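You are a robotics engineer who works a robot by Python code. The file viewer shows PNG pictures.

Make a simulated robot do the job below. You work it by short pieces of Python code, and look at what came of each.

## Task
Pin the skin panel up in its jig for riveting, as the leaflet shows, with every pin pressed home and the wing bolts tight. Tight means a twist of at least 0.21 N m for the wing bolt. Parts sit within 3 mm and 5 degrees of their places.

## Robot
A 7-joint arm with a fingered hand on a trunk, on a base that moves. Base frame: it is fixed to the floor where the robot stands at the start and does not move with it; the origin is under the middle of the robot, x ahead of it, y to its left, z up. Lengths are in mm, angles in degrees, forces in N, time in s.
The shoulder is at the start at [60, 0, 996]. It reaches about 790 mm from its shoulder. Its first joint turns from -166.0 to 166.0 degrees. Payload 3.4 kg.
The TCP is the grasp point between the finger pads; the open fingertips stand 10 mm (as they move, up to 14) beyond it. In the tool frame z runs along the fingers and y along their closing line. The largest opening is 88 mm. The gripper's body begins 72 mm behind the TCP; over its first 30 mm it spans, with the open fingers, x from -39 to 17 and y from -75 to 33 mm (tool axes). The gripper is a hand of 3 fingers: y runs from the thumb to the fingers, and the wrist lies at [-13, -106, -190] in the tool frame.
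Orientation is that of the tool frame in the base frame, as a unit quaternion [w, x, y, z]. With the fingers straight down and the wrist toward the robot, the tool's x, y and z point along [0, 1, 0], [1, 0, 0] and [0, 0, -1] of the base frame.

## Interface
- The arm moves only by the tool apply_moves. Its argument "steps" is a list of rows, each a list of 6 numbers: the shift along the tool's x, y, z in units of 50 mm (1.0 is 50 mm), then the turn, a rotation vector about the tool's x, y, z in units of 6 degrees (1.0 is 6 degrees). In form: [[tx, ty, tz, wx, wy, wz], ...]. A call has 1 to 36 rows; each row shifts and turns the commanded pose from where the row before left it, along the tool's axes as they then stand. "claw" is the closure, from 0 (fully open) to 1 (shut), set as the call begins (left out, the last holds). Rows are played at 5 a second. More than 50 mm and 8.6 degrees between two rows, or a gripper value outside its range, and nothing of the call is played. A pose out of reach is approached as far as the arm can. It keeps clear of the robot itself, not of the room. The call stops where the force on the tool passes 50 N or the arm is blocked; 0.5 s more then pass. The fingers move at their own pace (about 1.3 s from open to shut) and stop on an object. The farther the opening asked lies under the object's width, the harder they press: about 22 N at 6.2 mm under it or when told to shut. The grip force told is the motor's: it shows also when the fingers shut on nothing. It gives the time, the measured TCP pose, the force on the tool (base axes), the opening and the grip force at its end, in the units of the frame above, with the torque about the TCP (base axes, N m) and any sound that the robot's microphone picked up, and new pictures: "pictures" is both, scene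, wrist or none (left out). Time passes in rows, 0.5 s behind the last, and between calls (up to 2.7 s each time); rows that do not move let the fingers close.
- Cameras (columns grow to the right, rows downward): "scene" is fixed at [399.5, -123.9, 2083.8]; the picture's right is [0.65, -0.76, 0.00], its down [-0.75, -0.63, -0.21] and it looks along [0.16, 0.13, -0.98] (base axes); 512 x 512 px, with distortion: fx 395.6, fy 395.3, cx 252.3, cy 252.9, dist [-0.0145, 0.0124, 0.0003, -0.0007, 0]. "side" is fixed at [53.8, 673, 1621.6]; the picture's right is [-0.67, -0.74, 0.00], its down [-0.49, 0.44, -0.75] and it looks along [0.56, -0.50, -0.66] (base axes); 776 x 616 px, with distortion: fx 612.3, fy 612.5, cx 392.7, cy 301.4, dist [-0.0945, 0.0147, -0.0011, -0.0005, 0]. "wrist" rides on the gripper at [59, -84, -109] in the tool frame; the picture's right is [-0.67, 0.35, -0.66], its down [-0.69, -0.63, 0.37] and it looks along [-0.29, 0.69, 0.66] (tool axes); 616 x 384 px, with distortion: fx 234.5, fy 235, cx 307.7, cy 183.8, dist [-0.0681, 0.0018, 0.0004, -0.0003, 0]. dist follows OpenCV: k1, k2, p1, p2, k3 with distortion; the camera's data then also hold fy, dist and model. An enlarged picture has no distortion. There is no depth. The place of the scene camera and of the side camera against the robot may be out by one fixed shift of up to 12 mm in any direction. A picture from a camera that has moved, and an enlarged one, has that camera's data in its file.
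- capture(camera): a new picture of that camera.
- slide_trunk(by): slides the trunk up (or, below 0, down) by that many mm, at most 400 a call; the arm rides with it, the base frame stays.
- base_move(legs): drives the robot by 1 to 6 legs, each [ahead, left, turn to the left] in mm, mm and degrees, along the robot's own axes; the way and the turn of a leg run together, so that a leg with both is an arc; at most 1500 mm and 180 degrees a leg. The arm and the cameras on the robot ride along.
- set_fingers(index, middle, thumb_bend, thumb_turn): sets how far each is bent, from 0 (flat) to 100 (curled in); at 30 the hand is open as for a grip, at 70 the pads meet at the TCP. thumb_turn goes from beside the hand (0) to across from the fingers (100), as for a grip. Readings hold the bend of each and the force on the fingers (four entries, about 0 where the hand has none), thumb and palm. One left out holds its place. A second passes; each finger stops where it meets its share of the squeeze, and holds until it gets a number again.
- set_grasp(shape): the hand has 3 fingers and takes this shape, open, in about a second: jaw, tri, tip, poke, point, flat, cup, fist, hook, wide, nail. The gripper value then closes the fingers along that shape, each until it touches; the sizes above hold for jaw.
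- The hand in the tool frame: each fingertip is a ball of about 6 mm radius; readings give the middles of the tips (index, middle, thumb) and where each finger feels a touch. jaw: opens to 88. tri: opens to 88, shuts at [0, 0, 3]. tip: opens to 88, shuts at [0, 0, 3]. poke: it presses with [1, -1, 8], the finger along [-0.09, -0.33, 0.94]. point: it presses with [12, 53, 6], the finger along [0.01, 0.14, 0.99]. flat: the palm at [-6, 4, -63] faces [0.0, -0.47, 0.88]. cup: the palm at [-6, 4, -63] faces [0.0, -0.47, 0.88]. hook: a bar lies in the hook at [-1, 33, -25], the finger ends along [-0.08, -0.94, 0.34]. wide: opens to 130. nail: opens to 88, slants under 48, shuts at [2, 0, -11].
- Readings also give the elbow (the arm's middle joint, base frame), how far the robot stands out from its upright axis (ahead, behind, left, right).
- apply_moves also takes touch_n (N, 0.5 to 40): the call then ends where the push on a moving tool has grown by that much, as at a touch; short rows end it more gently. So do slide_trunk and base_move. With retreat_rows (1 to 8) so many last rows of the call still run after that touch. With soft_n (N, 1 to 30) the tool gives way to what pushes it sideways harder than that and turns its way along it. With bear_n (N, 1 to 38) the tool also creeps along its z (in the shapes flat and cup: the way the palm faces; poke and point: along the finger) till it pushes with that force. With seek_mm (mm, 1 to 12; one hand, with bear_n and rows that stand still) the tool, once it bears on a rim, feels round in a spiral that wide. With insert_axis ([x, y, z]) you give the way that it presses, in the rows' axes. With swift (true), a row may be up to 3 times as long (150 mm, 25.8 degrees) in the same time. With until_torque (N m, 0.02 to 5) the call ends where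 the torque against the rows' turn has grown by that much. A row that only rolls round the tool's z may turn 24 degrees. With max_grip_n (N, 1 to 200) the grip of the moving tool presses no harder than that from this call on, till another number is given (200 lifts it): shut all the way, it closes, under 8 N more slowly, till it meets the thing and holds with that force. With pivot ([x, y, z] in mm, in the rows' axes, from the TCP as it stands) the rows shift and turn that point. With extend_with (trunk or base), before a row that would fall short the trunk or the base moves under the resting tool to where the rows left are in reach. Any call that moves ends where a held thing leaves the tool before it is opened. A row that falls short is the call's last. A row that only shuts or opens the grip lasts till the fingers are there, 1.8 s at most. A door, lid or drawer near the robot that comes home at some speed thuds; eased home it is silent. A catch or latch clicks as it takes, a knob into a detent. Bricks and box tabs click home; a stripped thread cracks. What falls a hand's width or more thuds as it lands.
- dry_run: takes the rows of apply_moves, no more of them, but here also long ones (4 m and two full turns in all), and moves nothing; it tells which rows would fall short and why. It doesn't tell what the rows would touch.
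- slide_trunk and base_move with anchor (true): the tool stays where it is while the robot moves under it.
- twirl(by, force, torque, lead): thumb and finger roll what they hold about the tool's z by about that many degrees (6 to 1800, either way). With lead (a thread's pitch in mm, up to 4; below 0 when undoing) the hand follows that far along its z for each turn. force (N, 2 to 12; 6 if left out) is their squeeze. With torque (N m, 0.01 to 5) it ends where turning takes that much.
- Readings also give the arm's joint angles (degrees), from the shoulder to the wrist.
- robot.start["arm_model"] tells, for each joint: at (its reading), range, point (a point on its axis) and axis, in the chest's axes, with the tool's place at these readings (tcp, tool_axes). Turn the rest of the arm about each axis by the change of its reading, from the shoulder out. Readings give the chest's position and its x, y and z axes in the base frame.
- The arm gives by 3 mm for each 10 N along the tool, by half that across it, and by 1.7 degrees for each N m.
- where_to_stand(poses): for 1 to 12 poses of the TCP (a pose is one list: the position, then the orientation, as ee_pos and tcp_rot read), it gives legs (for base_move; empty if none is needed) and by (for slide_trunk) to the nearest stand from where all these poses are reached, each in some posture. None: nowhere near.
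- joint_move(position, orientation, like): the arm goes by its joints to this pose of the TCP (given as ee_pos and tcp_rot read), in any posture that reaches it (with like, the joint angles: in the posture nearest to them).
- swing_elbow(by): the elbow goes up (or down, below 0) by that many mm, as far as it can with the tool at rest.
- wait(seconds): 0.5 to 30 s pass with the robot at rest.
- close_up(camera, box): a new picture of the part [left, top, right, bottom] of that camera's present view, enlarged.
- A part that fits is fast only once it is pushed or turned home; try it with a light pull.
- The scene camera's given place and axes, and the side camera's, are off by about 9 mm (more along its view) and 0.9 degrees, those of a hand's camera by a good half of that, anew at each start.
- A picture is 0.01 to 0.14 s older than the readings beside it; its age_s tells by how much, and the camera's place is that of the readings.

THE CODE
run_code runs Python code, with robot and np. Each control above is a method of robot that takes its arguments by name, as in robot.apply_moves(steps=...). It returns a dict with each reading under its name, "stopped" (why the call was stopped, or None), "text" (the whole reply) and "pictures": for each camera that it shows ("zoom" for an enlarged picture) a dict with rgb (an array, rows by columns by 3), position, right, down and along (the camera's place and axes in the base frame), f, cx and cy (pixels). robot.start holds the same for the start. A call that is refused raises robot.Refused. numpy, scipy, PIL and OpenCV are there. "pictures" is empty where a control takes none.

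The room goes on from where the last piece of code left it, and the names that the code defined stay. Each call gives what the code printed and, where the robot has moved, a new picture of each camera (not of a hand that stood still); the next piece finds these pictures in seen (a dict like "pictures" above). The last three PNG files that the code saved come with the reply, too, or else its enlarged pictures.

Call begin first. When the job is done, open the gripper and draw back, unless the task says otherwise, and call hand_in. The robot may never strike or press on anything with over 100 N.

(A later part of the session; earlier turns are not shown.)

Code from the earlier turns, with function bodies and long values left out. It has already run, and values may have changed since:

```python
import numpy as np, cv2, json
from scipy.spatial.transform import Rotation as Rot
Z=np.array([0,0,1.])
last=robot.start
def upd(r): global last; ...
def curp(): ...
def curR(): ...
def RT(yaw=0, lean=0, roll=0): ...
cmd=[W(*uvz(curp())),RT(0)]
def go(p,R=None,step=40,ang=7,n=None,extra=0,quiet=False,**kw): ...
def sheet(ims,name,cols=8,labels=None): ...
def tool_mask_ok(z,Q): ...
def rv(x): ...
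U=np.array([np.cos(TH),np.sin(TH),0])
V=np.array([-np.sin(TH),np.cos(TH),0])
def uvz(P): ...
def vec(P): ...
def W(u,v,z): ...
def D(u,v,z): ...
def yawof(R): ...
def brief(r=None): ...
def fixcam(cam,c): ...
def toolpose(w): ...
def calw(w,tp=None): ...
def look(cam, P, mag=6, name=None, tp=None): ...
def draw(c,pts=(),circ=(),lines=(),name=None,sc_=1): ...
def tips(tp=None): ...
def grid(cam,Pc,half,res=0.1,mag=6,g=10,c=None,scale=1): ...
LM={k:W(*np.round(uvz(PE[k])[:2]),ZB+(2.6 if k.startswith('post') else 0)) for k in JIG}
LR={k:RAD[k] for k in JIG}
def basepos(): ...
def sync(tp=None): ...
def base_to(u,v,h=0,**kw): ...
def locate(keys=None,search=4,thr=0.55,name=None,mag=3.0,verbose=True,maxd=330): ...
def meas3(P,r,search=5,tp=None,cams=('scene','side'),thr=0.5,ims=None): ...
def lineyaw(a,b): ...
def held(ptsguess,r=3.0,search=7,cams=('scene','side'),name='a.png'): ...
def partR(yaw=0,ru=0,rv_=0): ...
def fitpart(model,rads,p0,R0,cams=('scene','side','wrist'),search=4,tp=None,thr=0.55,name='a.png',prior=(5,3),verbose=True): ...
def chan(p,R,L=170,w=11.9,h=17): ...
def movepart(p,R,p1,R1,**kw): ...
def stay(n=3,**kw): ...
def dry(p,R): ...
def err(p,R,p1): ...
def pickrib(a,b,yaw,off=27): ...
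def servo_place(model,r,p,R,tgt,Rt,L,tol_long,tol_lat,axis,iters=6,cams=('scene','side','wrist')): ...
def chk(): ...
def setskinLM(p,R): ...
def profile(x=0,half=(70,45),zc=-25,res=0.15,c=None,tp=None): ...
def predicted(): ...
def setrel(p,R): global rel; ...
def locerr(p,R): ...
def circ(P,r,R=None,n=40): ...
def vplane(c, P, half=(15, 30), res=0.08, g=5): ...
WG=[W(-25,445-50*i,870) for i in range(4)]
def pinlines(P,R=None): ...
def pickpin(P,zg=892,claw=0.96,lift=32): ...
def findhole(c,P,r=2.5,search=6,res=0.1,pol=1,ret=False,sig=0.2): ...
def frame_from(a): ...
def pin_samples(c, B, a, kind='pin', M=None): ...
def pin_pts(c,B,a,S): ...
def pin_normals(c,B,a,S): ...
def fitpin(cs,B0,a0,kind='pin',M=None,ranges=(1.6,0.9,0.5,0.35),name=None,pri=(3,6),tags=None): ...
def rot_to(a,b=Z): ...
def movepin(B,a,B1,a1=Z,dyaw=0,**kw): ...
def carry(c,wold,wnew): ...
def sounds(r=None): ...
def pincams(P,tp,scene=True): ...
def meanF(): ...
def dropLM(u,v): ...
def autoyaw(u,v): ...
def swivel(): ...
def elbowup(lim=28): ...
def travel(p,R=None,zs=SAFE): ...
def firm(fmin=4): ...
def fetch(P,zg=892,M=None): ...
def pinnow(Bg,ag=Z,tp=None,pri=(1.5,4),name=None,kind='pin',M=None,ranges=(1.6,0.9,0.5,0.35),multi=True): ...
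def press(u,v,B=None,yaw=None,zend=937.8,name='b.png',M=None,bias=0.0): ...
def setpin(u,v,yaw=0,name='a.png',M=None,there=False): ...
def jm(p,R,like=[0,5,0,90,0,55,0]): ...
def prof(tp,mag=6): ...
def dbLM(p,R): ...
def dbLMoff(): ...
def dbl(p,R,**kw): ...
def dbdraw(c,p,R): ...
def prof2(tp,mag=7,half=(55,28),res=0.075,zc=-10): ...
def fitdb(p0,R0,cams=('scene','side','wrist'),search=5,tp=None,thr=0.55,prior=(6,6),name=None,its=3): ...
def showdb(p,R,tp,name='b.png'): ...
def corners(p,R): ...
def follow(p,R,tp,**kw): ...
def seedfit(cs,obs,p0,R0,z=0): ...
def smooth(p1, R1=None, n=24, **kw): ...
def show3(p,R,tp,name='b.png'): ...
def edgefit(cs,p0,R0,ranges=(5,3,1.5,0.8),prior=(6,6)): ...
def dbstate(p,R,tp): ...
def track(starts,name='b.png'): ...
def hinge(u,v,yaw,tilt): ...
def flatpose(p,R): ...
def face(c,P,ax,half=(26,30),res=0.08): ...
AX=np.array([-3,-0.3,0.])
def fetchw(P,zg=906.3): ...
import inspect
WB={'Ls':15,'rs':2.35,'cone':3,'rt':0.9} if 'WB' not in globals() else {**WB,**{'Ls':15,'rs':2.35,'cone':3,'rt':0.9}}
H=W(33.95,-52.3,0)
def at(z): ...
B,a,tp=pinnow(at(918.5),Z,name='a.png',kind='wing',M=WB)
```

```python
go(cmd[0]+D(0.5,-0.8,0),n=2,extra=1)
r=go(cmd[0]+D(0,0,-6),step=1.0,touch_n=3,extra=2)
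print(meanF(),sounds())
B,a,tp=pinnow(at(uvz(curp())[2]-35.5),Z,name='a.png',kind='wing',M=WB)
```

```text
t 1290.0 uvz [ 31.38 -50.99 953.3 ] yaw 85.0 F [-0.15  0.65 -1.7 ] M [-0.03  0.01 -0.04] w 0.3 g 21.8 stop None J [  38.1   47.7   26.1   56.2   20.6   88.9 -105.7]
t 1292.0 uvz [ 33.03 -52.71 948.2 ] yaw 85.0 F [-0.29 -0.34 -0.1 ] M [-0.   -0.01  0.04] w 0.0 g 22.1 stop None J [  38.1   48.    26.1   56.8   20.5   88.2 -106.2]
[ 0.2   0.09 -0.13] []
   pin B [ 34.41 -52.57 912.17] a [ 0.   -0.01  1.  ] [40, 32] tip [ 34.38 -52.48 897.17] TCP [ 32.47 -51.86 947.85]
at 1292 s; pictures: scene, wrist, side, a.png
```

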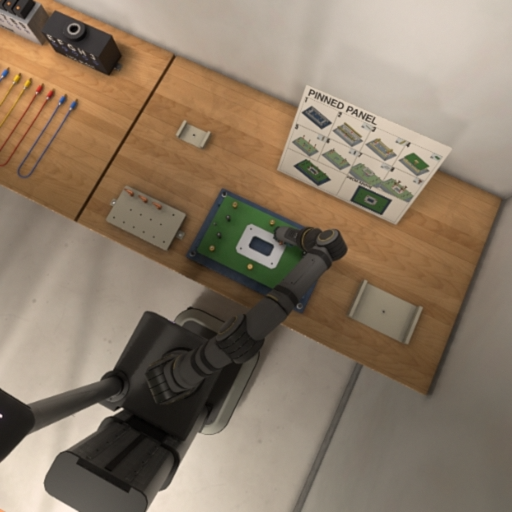

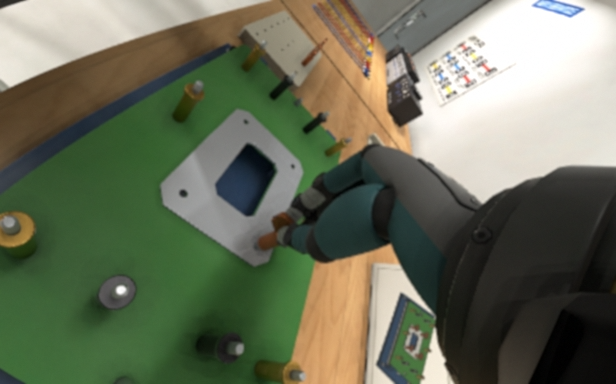

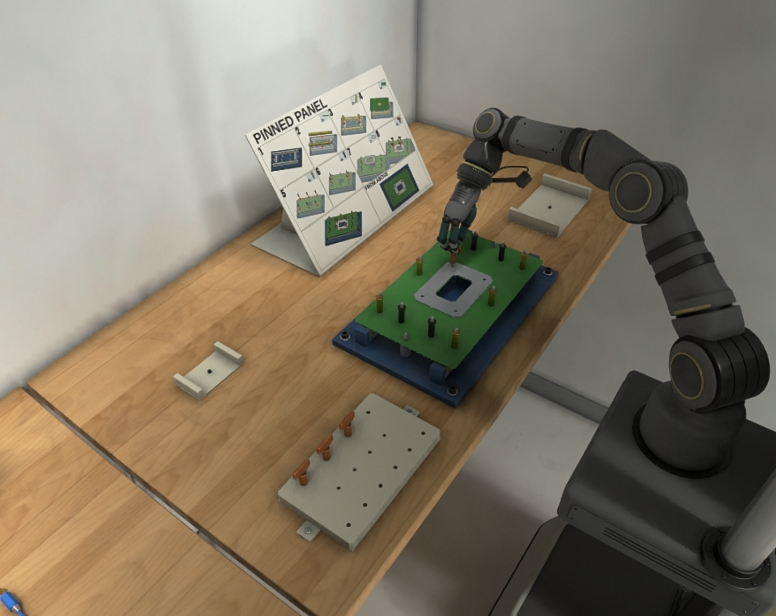

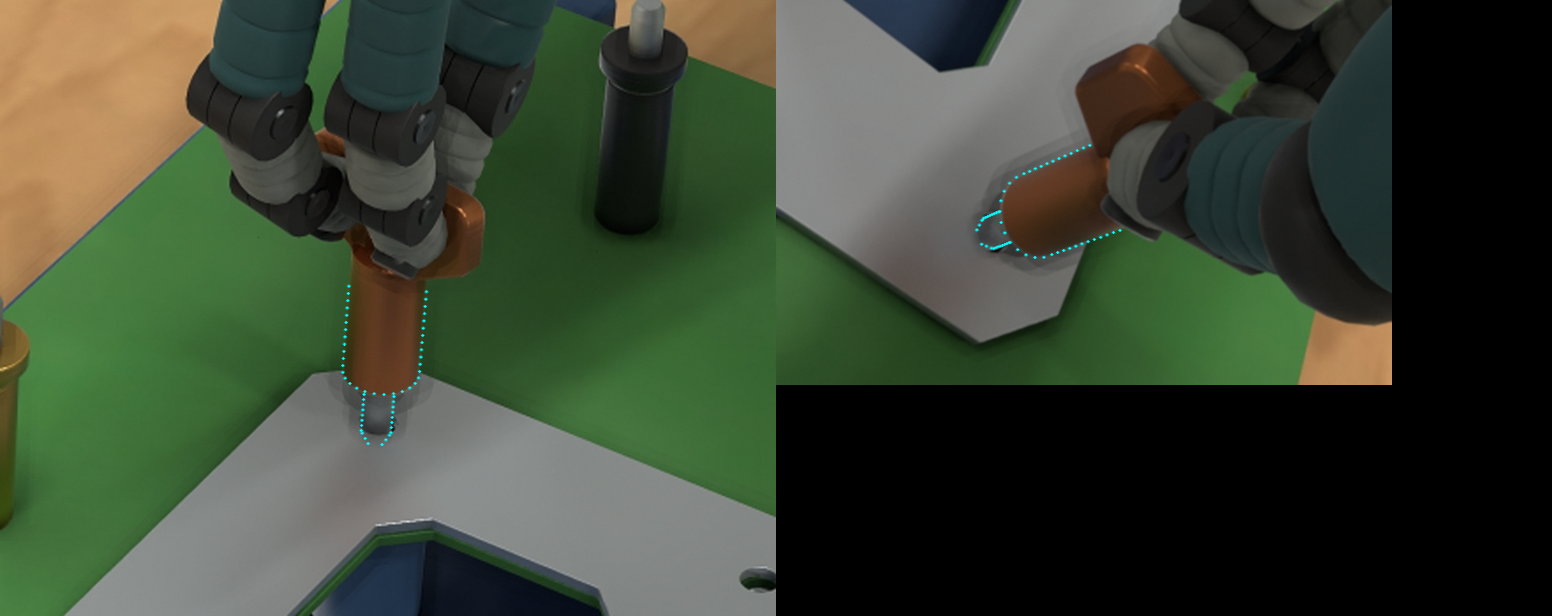

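```python
LM.pop('db2',None)
r=go(cmd[0]+D(-0.3,0.2,-11),step=0.8,touch_n=3,extra=2)
print(meanF(),sounds())
stay(3);print(meanF())
B,a,tp=pinnow(at(uvz(curp())[2]-35.7),Z,name='a.png',kind='wing',M=WB)
print(last['fingertips'],last['finger forces'],last.get('touch'))
```

```text
t 1295.0 uvz [ 31.26 -51.48 942.9 ] yaw 85.0 F [ 0.03 -0.31  1.7 ] M [ 0.01 -0.04  0.01] w 0.3 g 22.1 stop stopped in row 12: the force on the tool changed by as much as was asked; the commanded pose now lies on the row's line, as far along as the tool got J [  38.3   48.2   26.    57.8   20.4   87.2 -106.8]
[ 0.03 -0.31  1.7 ] []
t 1295.6 uvz [ 31.26 -51.48 942.9 ] yaw 85.0 F [ 0.07 -0.12  0.9 ] M [-0.    0.03  0.02] w 0.3 g 22.2 stop None J [  38.3   48.2   26.    57.8   20.4   87.2 -106.8]
[ 0.3  -0.33  1.09]
   pin B [ 34.14 -51.95 906.33] a [-0.01 -0.03  1.  ] [29, 31] tip [ 34.3  -51.52 891.34] TCP [ 32.13 -51.58 941.31]
[[4.8, 5.8, 2.9], [-8.5, 5.0, 2.9], [0.6, -6.1, 2.3]] [13.3, 7.3, 0.1, 0.0, 20.6, 0.0] [[5.2, 3.1, 2.8], [-9.2, 2.4, 3.2], [-0.1, -2.6, 2.3]]
at 1296 s; pictures: scene, wrist, side, a.png
```

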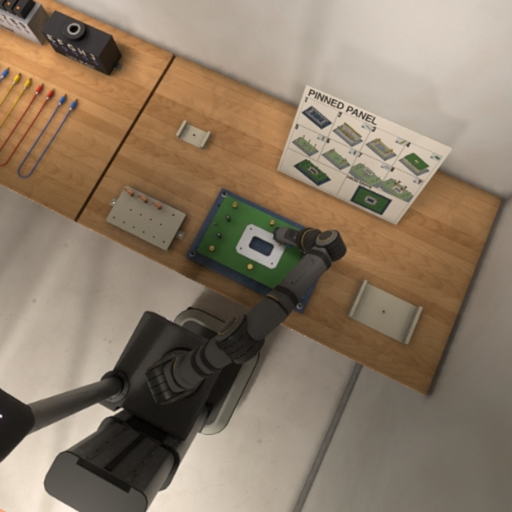

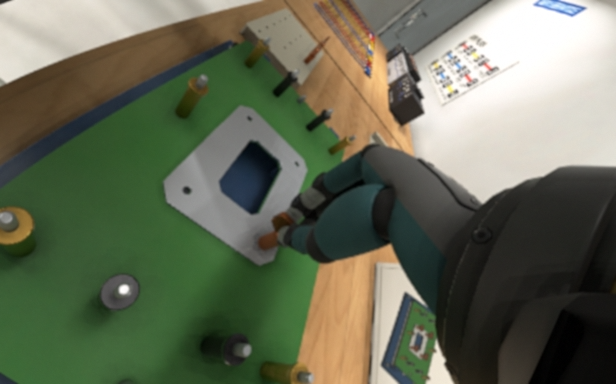

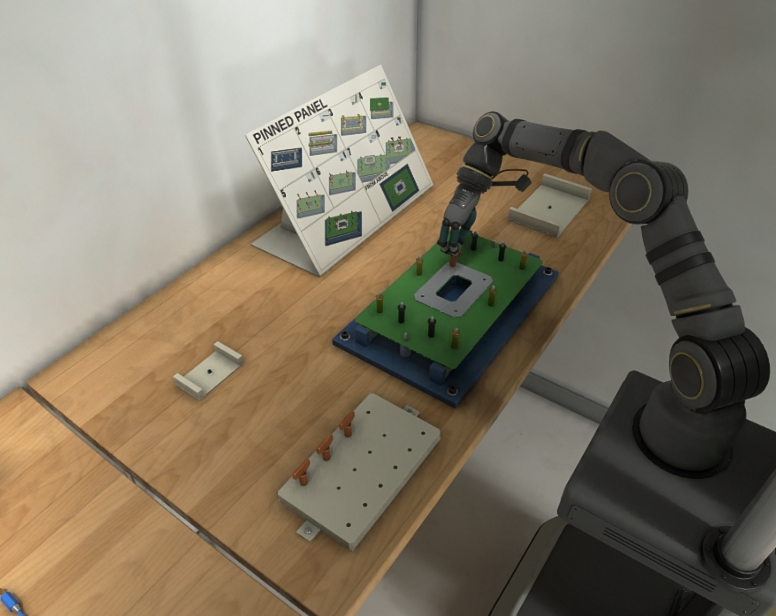

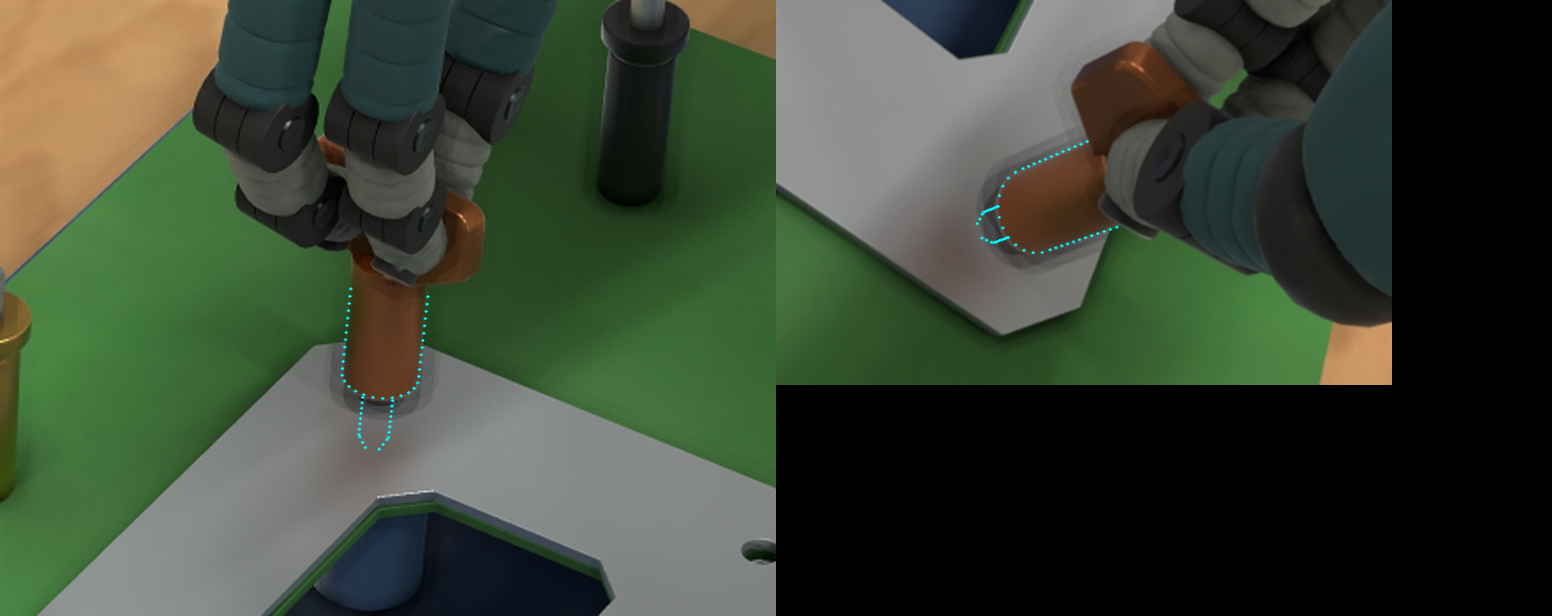

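```python
def setaxis(tp,P):
    global AXT
    AXT=tp[1].T@(P-tp[0]);print('   axis in tool',AXT)
def screw(deg,dz=0,ang=5,extra=2,shift=None,quiet=False,**kw):
    # clockwise (seen from above) by deg about the vertical through the tool point AXT
    p0,R0=cmd[0].copy(),cmd[1].copy();C=p0+R0@AXT
    n=max(1,int(np.ceil(abs(deg)/ang)));rows=[];p,R=p0,R0
    sh=np.zeros(3) if shift is None else shift
    for i in range(1,n+1):
        dR=rv(-Z*np.radians(deg*i/n));p1=C+dR@(p0-C)+(dz*Z+sh)*i/n;R1=dR@R0
        rows.append(list(R.T@(p1-p)/50)+list(np.degrees(Rot.from_matrix(R.T@R1).as_rotvec())/6));p,R=p1,R1
    rows+=[[0.]*6]*extra
    r=upd(robot.apply_moves(steps=rows,**kw))
    cmd[0],cmd[1]=p,R
    if r['stopped']: cmd[0],cmd[1]=curp(),curR()
    if not quiet: brief();print('   meanF',meanF(),sounds(),'ff',last['finger forces'])
    return r
setaxis(tp,W(34.05,-52.1,tp[0][2]))
go(cmd[0]+D(0,0,-1.0),n=2,extra=3);print(meanF())
screw(45,-0.2,ang=3,extra=3,until_torque=0.15)
screw(45,-0.2,ang=3,extra=3,until_torque=0.15)
B,a,tp=pinnow(at(905.5),Z,name='a.png',kind='wing',M=WB)
```

```text
axis in tool [-1.95 -0.34  0.01]
t 1296.7 uvz [ 31.26 -51.48 942.9 ] yaw 85.0 F [ 0.02 -1.24  1.6 ] M [-0.    0.03 -0.01] w 0.3 g 22.2 stop None J [  38.3   48.2   26.    57.8   20.4   87.2 -106.8]
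[0.12 0.16 1.27]
t 1300.4 uvz [ 32.87 -49.9  940.3 ] yaw 40.1 F [0.43 1.85 0.2 ] M [ 0.03 -0.02  0.06] w 0.0 g 21.7 stop None J [ 43.2  25.7  23.   92.2  35.   49.4 -84.4]
   meanF [-0.32  1.6   1.28] [] ff [12.5, 7.9, 0.1, 0.0, 19.4, 0.0]
t 1304.2 uvz [ 34.67 -50.53 941.  ] yaw -4.8 F [ 2.14 -0.5   1.5 ] M [-0.01 -0.02  0.  ] w 0.2 g 21.8 stop None J [ 20.4  11.9   5.7 109.4  15.5  19.1 -23.9]
   meanF [ 1.71 -0.12  1.15] [] ff [12.4, 8.5, 0.1, 0.1, 19.0, 0.1]
   pin B [ 34.52 -53.03 905.51] a [-0.04  0.06  1.  ] [28, 32] tip [ 35.16 -53.92 890.55] TCP [ 34.36 -50.1  941.25]
at 1304 s; pictures: scene, wrist, side, a.png
```

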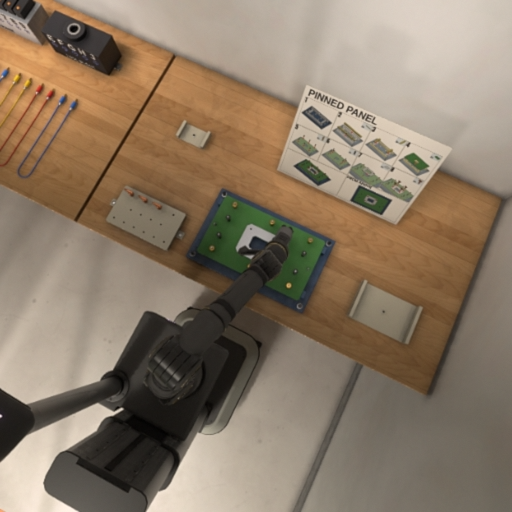

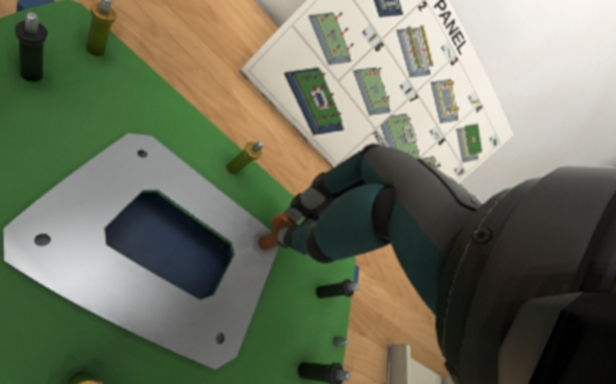

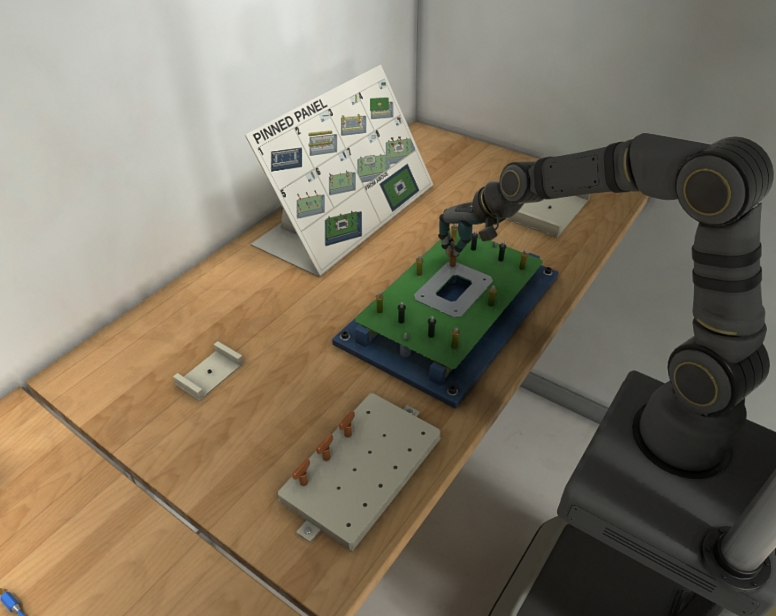

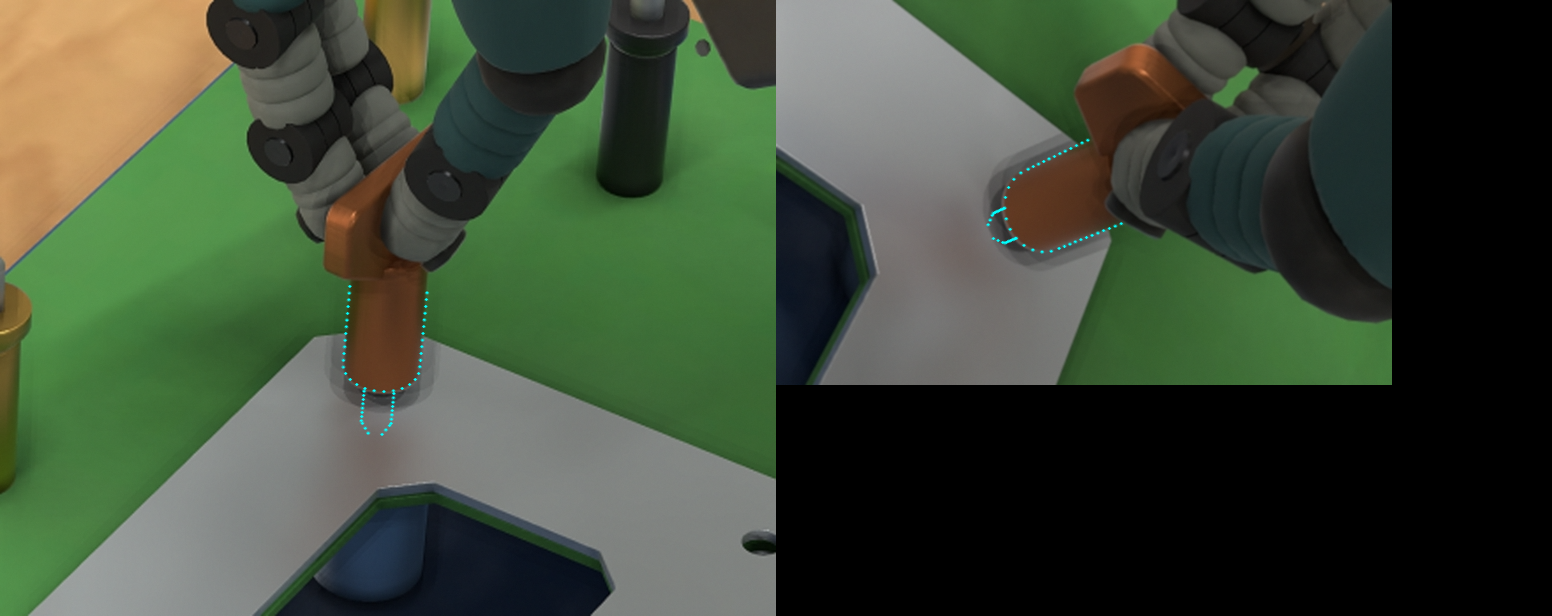

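```python
screw(45,-0.5,ang=3,extra=3,until_torque=0.15)
screw(45,-0.5,ang=3,extra=3,until_torque=0.15)
print(last['joints allow a turn about the tool\'s z of'])
B,a,tp=pinnow(at(905),Z,name='a.png',kind='wing',M=WB)
```

```text
t 1308.1 uvz [ 35.56 -50.23 941.6 ] yaw -49.9 F [ 2.81 -1.17  1.  ] M [-0.01  0.05  0.06] w 0.2 g 22.5 stop None J [-23.6  18.3 -29.7 103.5 -35.1  36.6  71. ]
   meanF [ 2.61 -0.81  1.25] [] ff [12.9, 7.8, 0.1, 0.0, 18.5, 0.0]
t 1312.4 uvz [ 35.87 -51.12 940.6 ] yaw -94.9 F [-1.21 -1.67  0.6 ] M [ 0.01  0.04 -0.06] w 0.8 g 22.1 stop None J [-24.2  38.2 -32.9  76.7 -22.   73.1  98.4]
   meanF [ 0.09 -1.74  1.03] [] ff [14.6, 9.6, 0.1, 0.0, 19.9, 0.0]
[40.0, -200.0]
   pin B [ 34.21 -52.54 905.63] a [-0.02  0.01  1.  ] [30, 31] tip [ 34.44 -52.72 890.63] TCP [ 35.9  -52.04 941.28]
at 1312 s; pictures: scene, wrist, side, a.png
```

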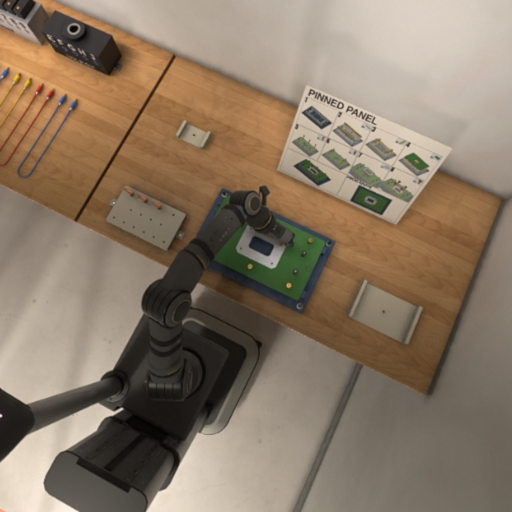

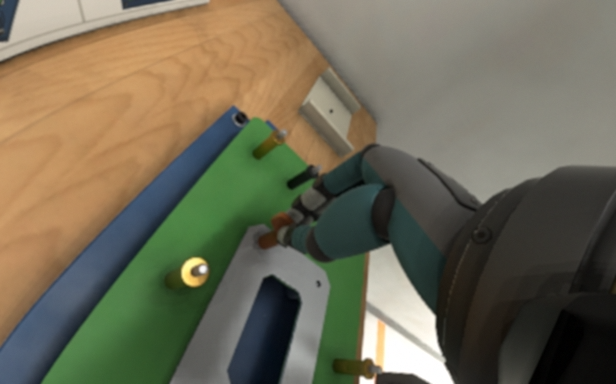

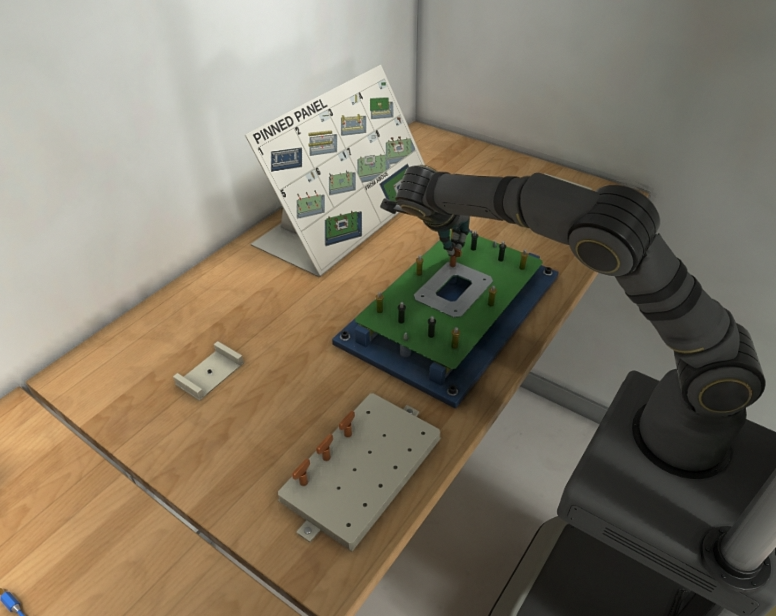

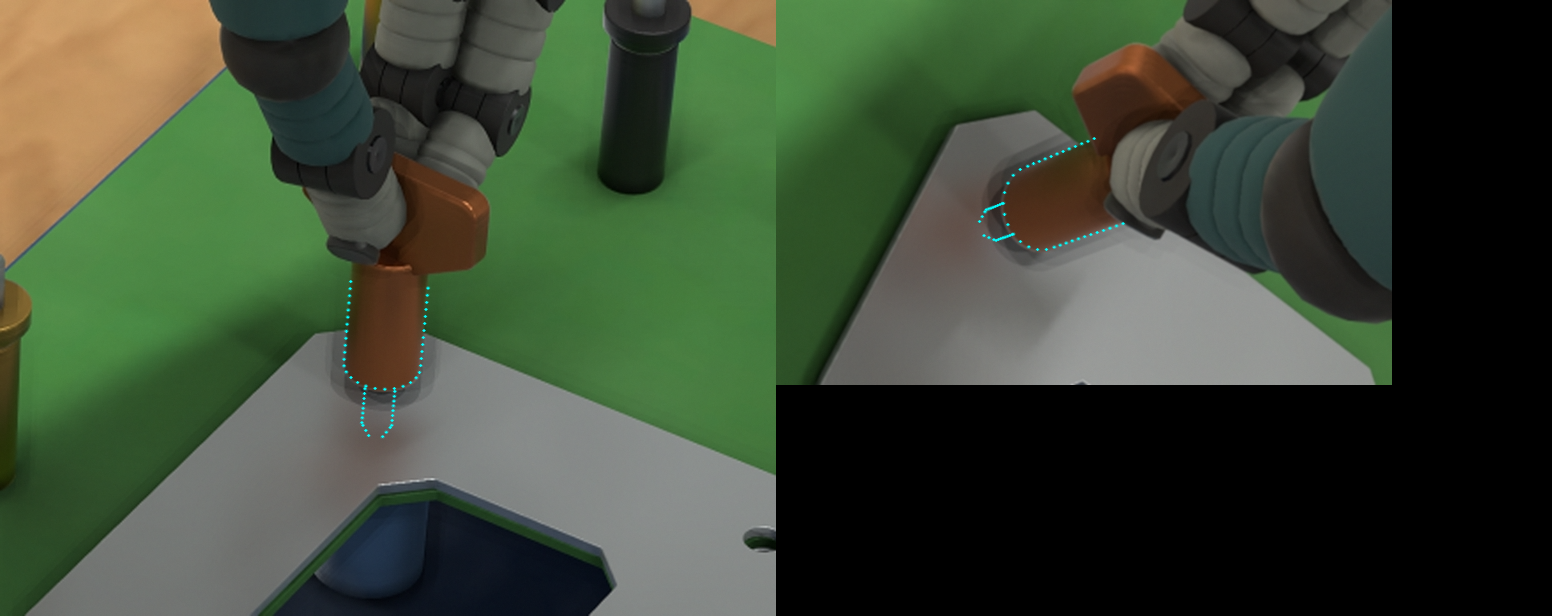

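```python
z0=cmd[0].copy();print(uvz(z0))
for dz in (1,2,3):
    go(z0+D(0,0,dz),n=2,extra=4,quiet=True);print(dz,meanF(),uvz(curp()))
    if meanF()[2]<-3: break
B,a,tp=pinnow(at(906),Z,name='a.png',kind='wing',M=WB)
```

```text
[ 35.1  -52.51 940.5 ]
1 [-1.25 -1.47 -1.44] [ 35.98 -52.38 941.1 ]
2 [-0.75 -1.75 -2.66] [ 36.57 -52.52 942.5 ]
3 [-2.04 -1.73 -4.39] [ 36.06 -52.5  942.6 ]
   pin B [ 34.21 -52.4  905.49] a [-0.   -0.02  1.  ] [31, 30] tip [ 34.27 -52.17 890.49] TCP [ 36.11 -51.9  942.7 ]
at 1318 s; pictures: scene, wrist, side, a.png
```

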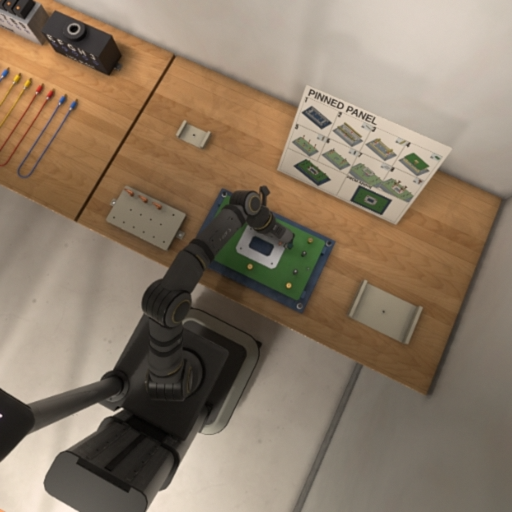

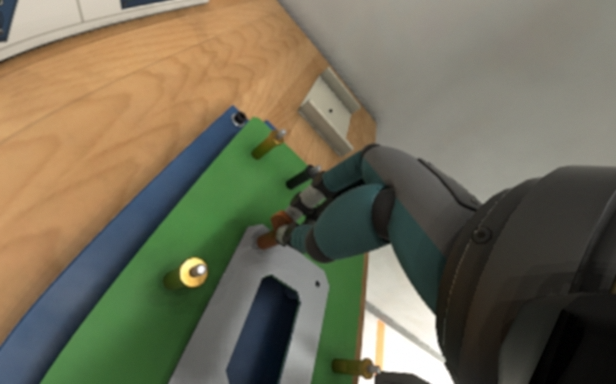

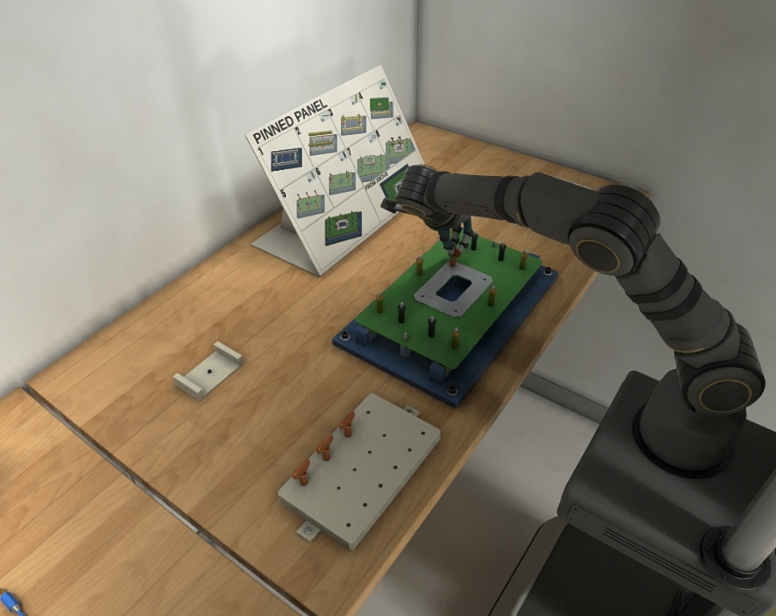

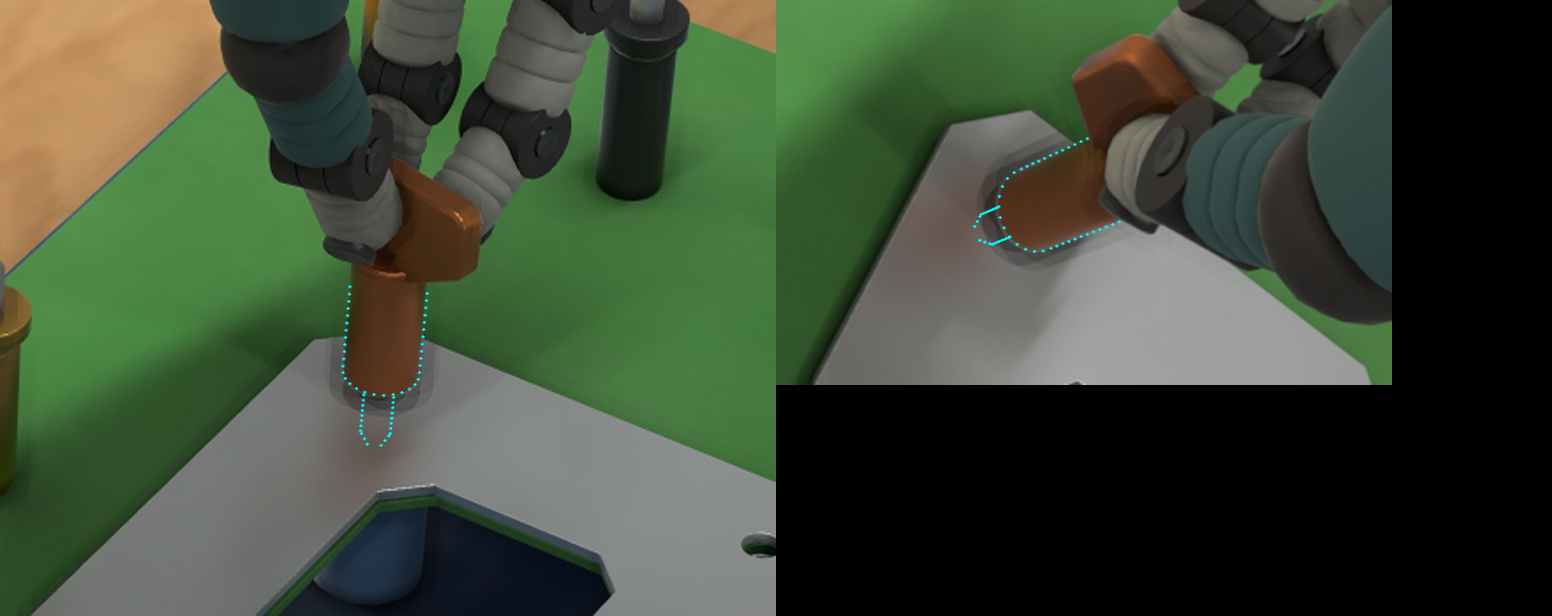

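```python
go(z0+D(0,0,0.5),n=2,extra=2,quiet=True)
def release(zup=975):
    stay(4,claw=1-20/88,quiet=True)
    r=go(np.array([cmd[0][0],cmd[0][1],zup]),step=6,touch_n=4,quiet=True)
    if r['stopped']: raise Exception('touch on lift')
release()
go(np.array([cmd[0][0],cmd[0][1],1000]),RT(0),ang=6,extra=1)
print(swivel(),basepos())
for i in range(3): print(dry(WG[i]+Z*36,RT(0))[:200])
cs=[look('side',at(920),10),look('scene',at(920),10)]
sheet([c['rgb'] for c in cs],'a.png',2)
```

```text
t 1326.6 uvz [  36.34  -52.15 1002.1 ] yaw 0.3 F [ 0.54 -0.33  0.1 ] M [-0.01  0.03  0.01] w 19.5 g 0.0 stop None J [  7.2  11.  -10.9  97.6  20.9  37.4 -30.6]
3.227682904543463 (np.float64(-499.89919385151217), np.float64(50.01881828142687), np.float64(-0.2128878660683302))
every row is in reach
fingertips at the last pose, as now bent (base frame): [[497.0, 467.0, 905.0], [500.0, 453.0, 904.0], [467.0, 455.0, 905.0]]
every row is in reach
fingertips at the last pose, as now bent (base frame): [[508.0, 418.0, 905.0], [511.0, 404.0, 904.0], [478.0, 406.0, 905.0]]
every row is in reach
fingertips at the last pose, as now bent (base frame): [[519.0, 369.0, 905.0], [523.0, 355.0, 904.0], [489.0, 356.0, 905.0]]
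at 1327 s; pictures: scene, wrist, side, a.png
```

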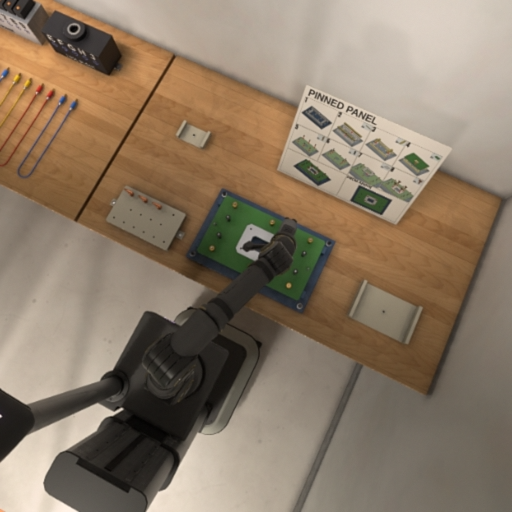

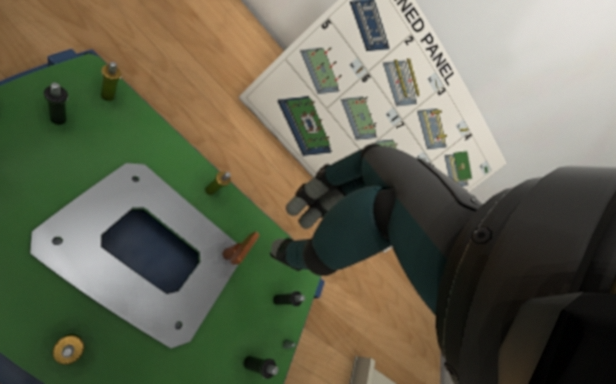

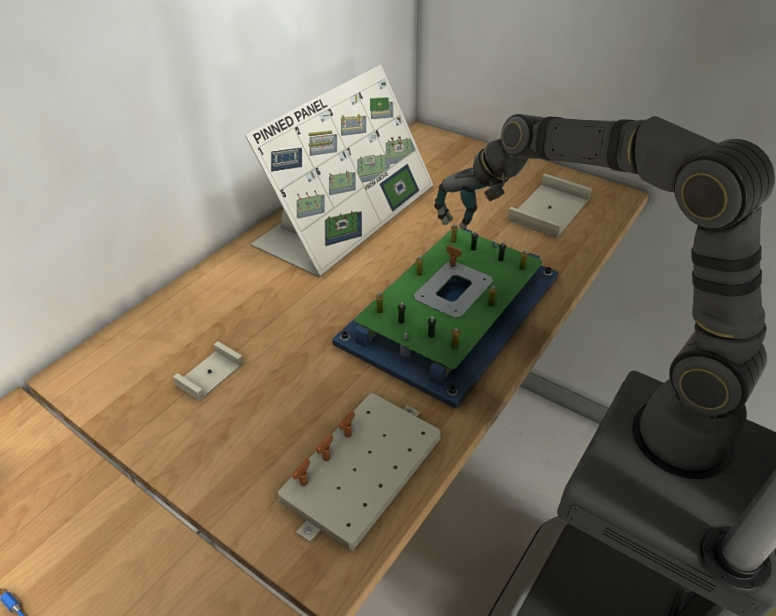

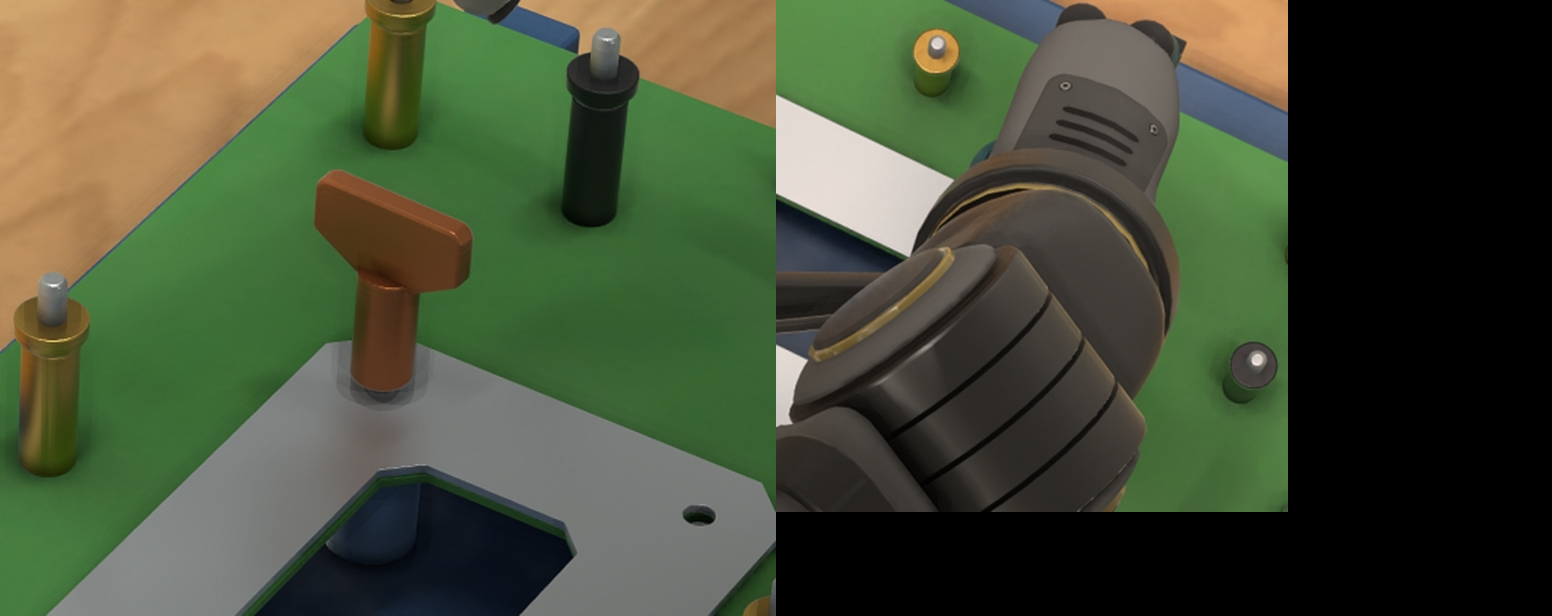

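```python
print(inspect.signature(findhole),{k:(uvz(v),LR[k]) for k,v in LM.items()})
def holecheck(name='b.png'):
    ims=[]
    for k in LM:
        z=look('side',LM[k],12)
        Q,s,v=findhole(z,LM[k],r=LR[k],search=3,ret=True);ims.append(v)
        print(k,uvz(Q),'d',vec(Q-LM[k]),'%.2f'%s)
    sheet(ims,name,4)
holecheck()
fetchw(WG[2])
```

```text
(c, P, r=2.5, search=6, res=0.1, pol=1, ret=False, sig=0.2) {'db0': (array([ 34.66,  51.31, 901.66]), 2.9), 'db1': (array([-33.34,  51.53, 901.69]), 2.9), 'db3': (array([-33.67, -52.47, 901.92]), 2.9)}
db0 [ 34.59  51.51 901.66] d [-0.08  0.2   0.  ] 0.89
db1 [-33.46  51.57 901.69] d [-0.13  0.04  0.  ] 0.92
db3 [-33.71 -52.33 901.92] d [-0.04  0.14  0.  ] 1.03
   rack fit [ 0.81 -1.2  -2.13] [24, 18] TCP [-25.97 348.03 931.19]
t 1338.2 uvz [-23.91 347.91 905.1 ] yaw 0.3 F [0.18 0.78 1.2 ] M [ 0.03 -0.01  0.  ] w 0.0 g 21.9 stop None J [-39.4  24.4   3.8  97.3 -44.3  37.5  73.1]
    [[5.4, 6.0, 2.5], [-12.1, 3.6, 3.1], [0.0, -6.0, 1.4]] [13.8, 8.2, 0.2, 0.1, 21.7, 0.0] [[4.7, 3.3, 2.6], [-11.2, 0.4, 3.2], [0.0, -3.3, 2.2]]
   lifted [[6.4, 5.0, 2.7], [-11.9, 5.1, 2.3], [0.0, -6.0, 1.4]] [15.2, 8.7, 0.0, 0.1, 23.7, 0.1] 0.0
at 1341 s; pictures: scene, wrist, side, b.png, c.png
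```

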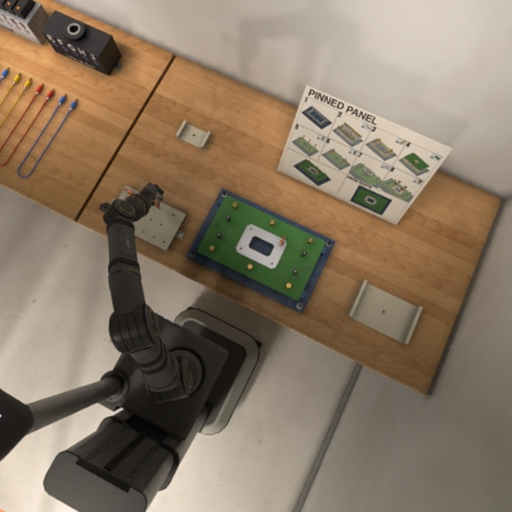

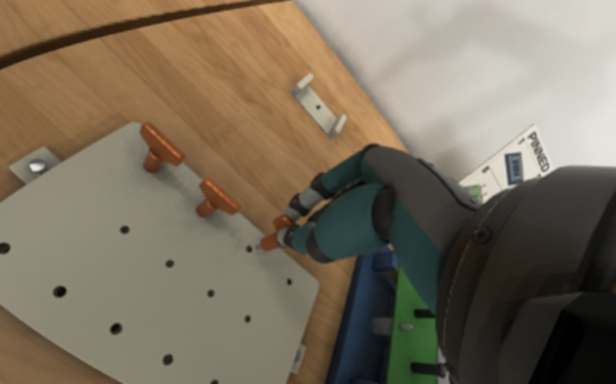

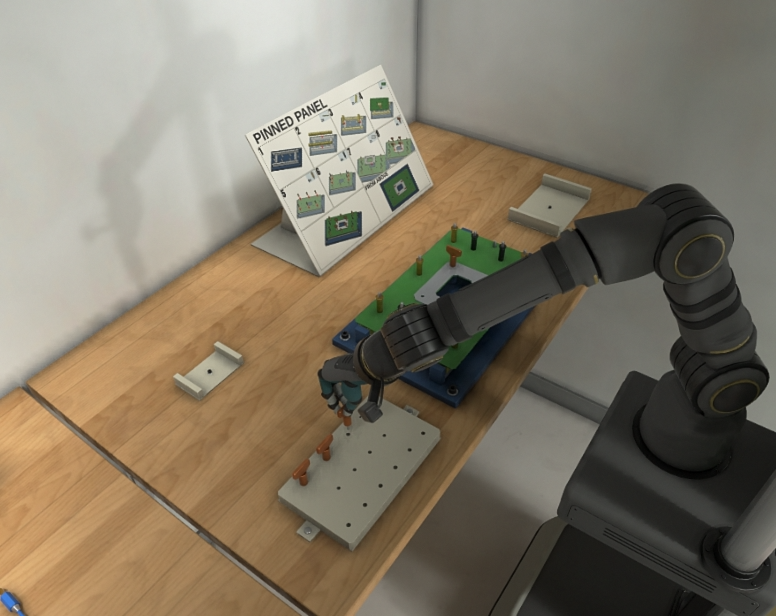

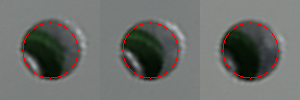

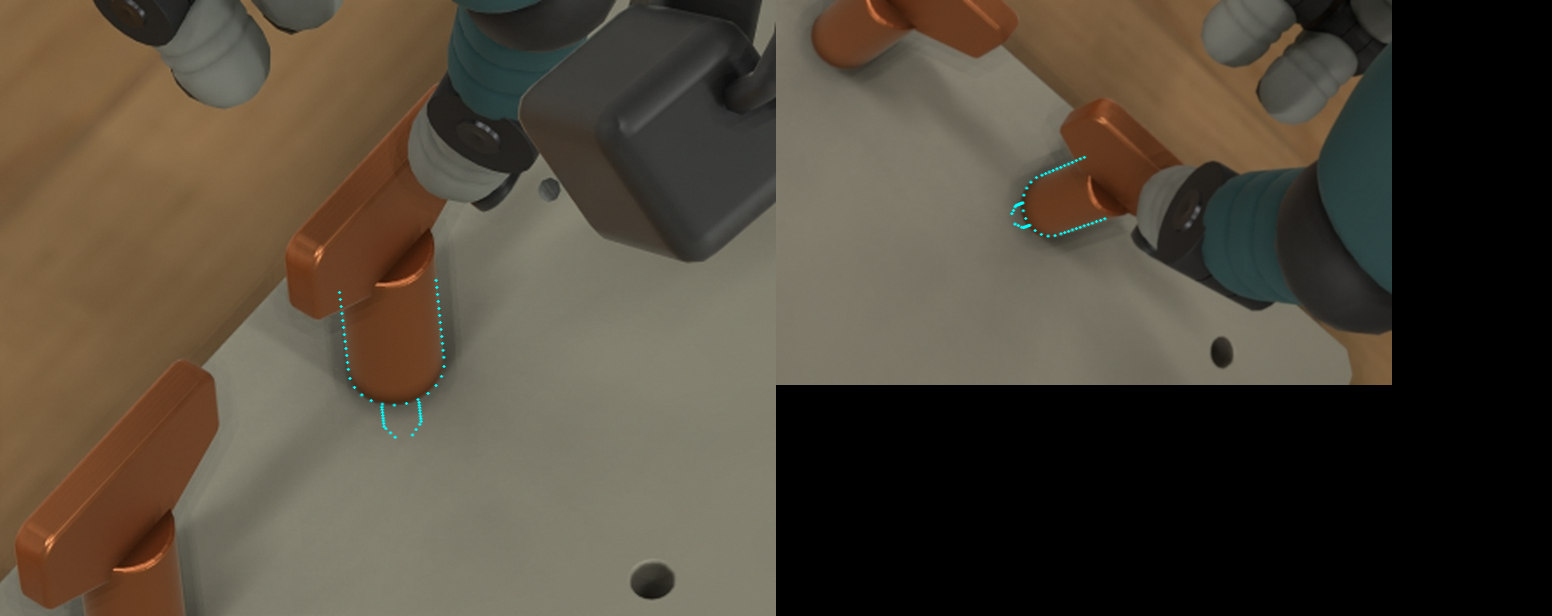

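```python
def overhole(u,v,yaw=85):
    global H,B,a,tp
    H=W(u,v,0);R=RT(yaw)
    travel(at(1012)-RT(0)@AX,RT(0),zs=1012)
    go(at(1000)-R@AX,R,ang=6,quiet=True)
    print('swivel',swivel(),last["joints allow a turn about the tool's z of"])
    go(at(962)-R@AX,R,step=8,extra=3,touch_n=3)
    tp=locate();sync(tp)
    Bg=tp[0]+tp[1]@(AX+np.array([0,0,35.3]))
    B,a,tp=pinnow(Bg,Z,tp=tp,pri=(3,6),name='a.png',kind='wing',M=WB)
overhole(-33.95,51.7)
```

```text
swivel 11.307605340606859 [230.0, -50.0]
t 1351.0 uvz [-35.07  51.   959.3 ] yaw 85.2 F [-0.72 -0.45 -0.4 ] M [ 0.01 -0.02  0.  ] w 0.0 g 22.4 stop None J [ -10.    22.8  -29.8   92.4   47.2   82.7 -117.1]
locate n 2 uvz [-35.4   52.41 960.13] yaw 85.13 corr [-0.12  0.81  0.2 ] [ 0.12  0.22 -0.25] maxres 0.2
   pin B [-35.01  49.5  924.84] a [0.03 0.03 1.  ] [43, 45] tip [-35.45  49.02 909.85] TCP [-35.4   52.41 960.13]
at 1351 s; pictures: scene, wrist, side, a.png
```

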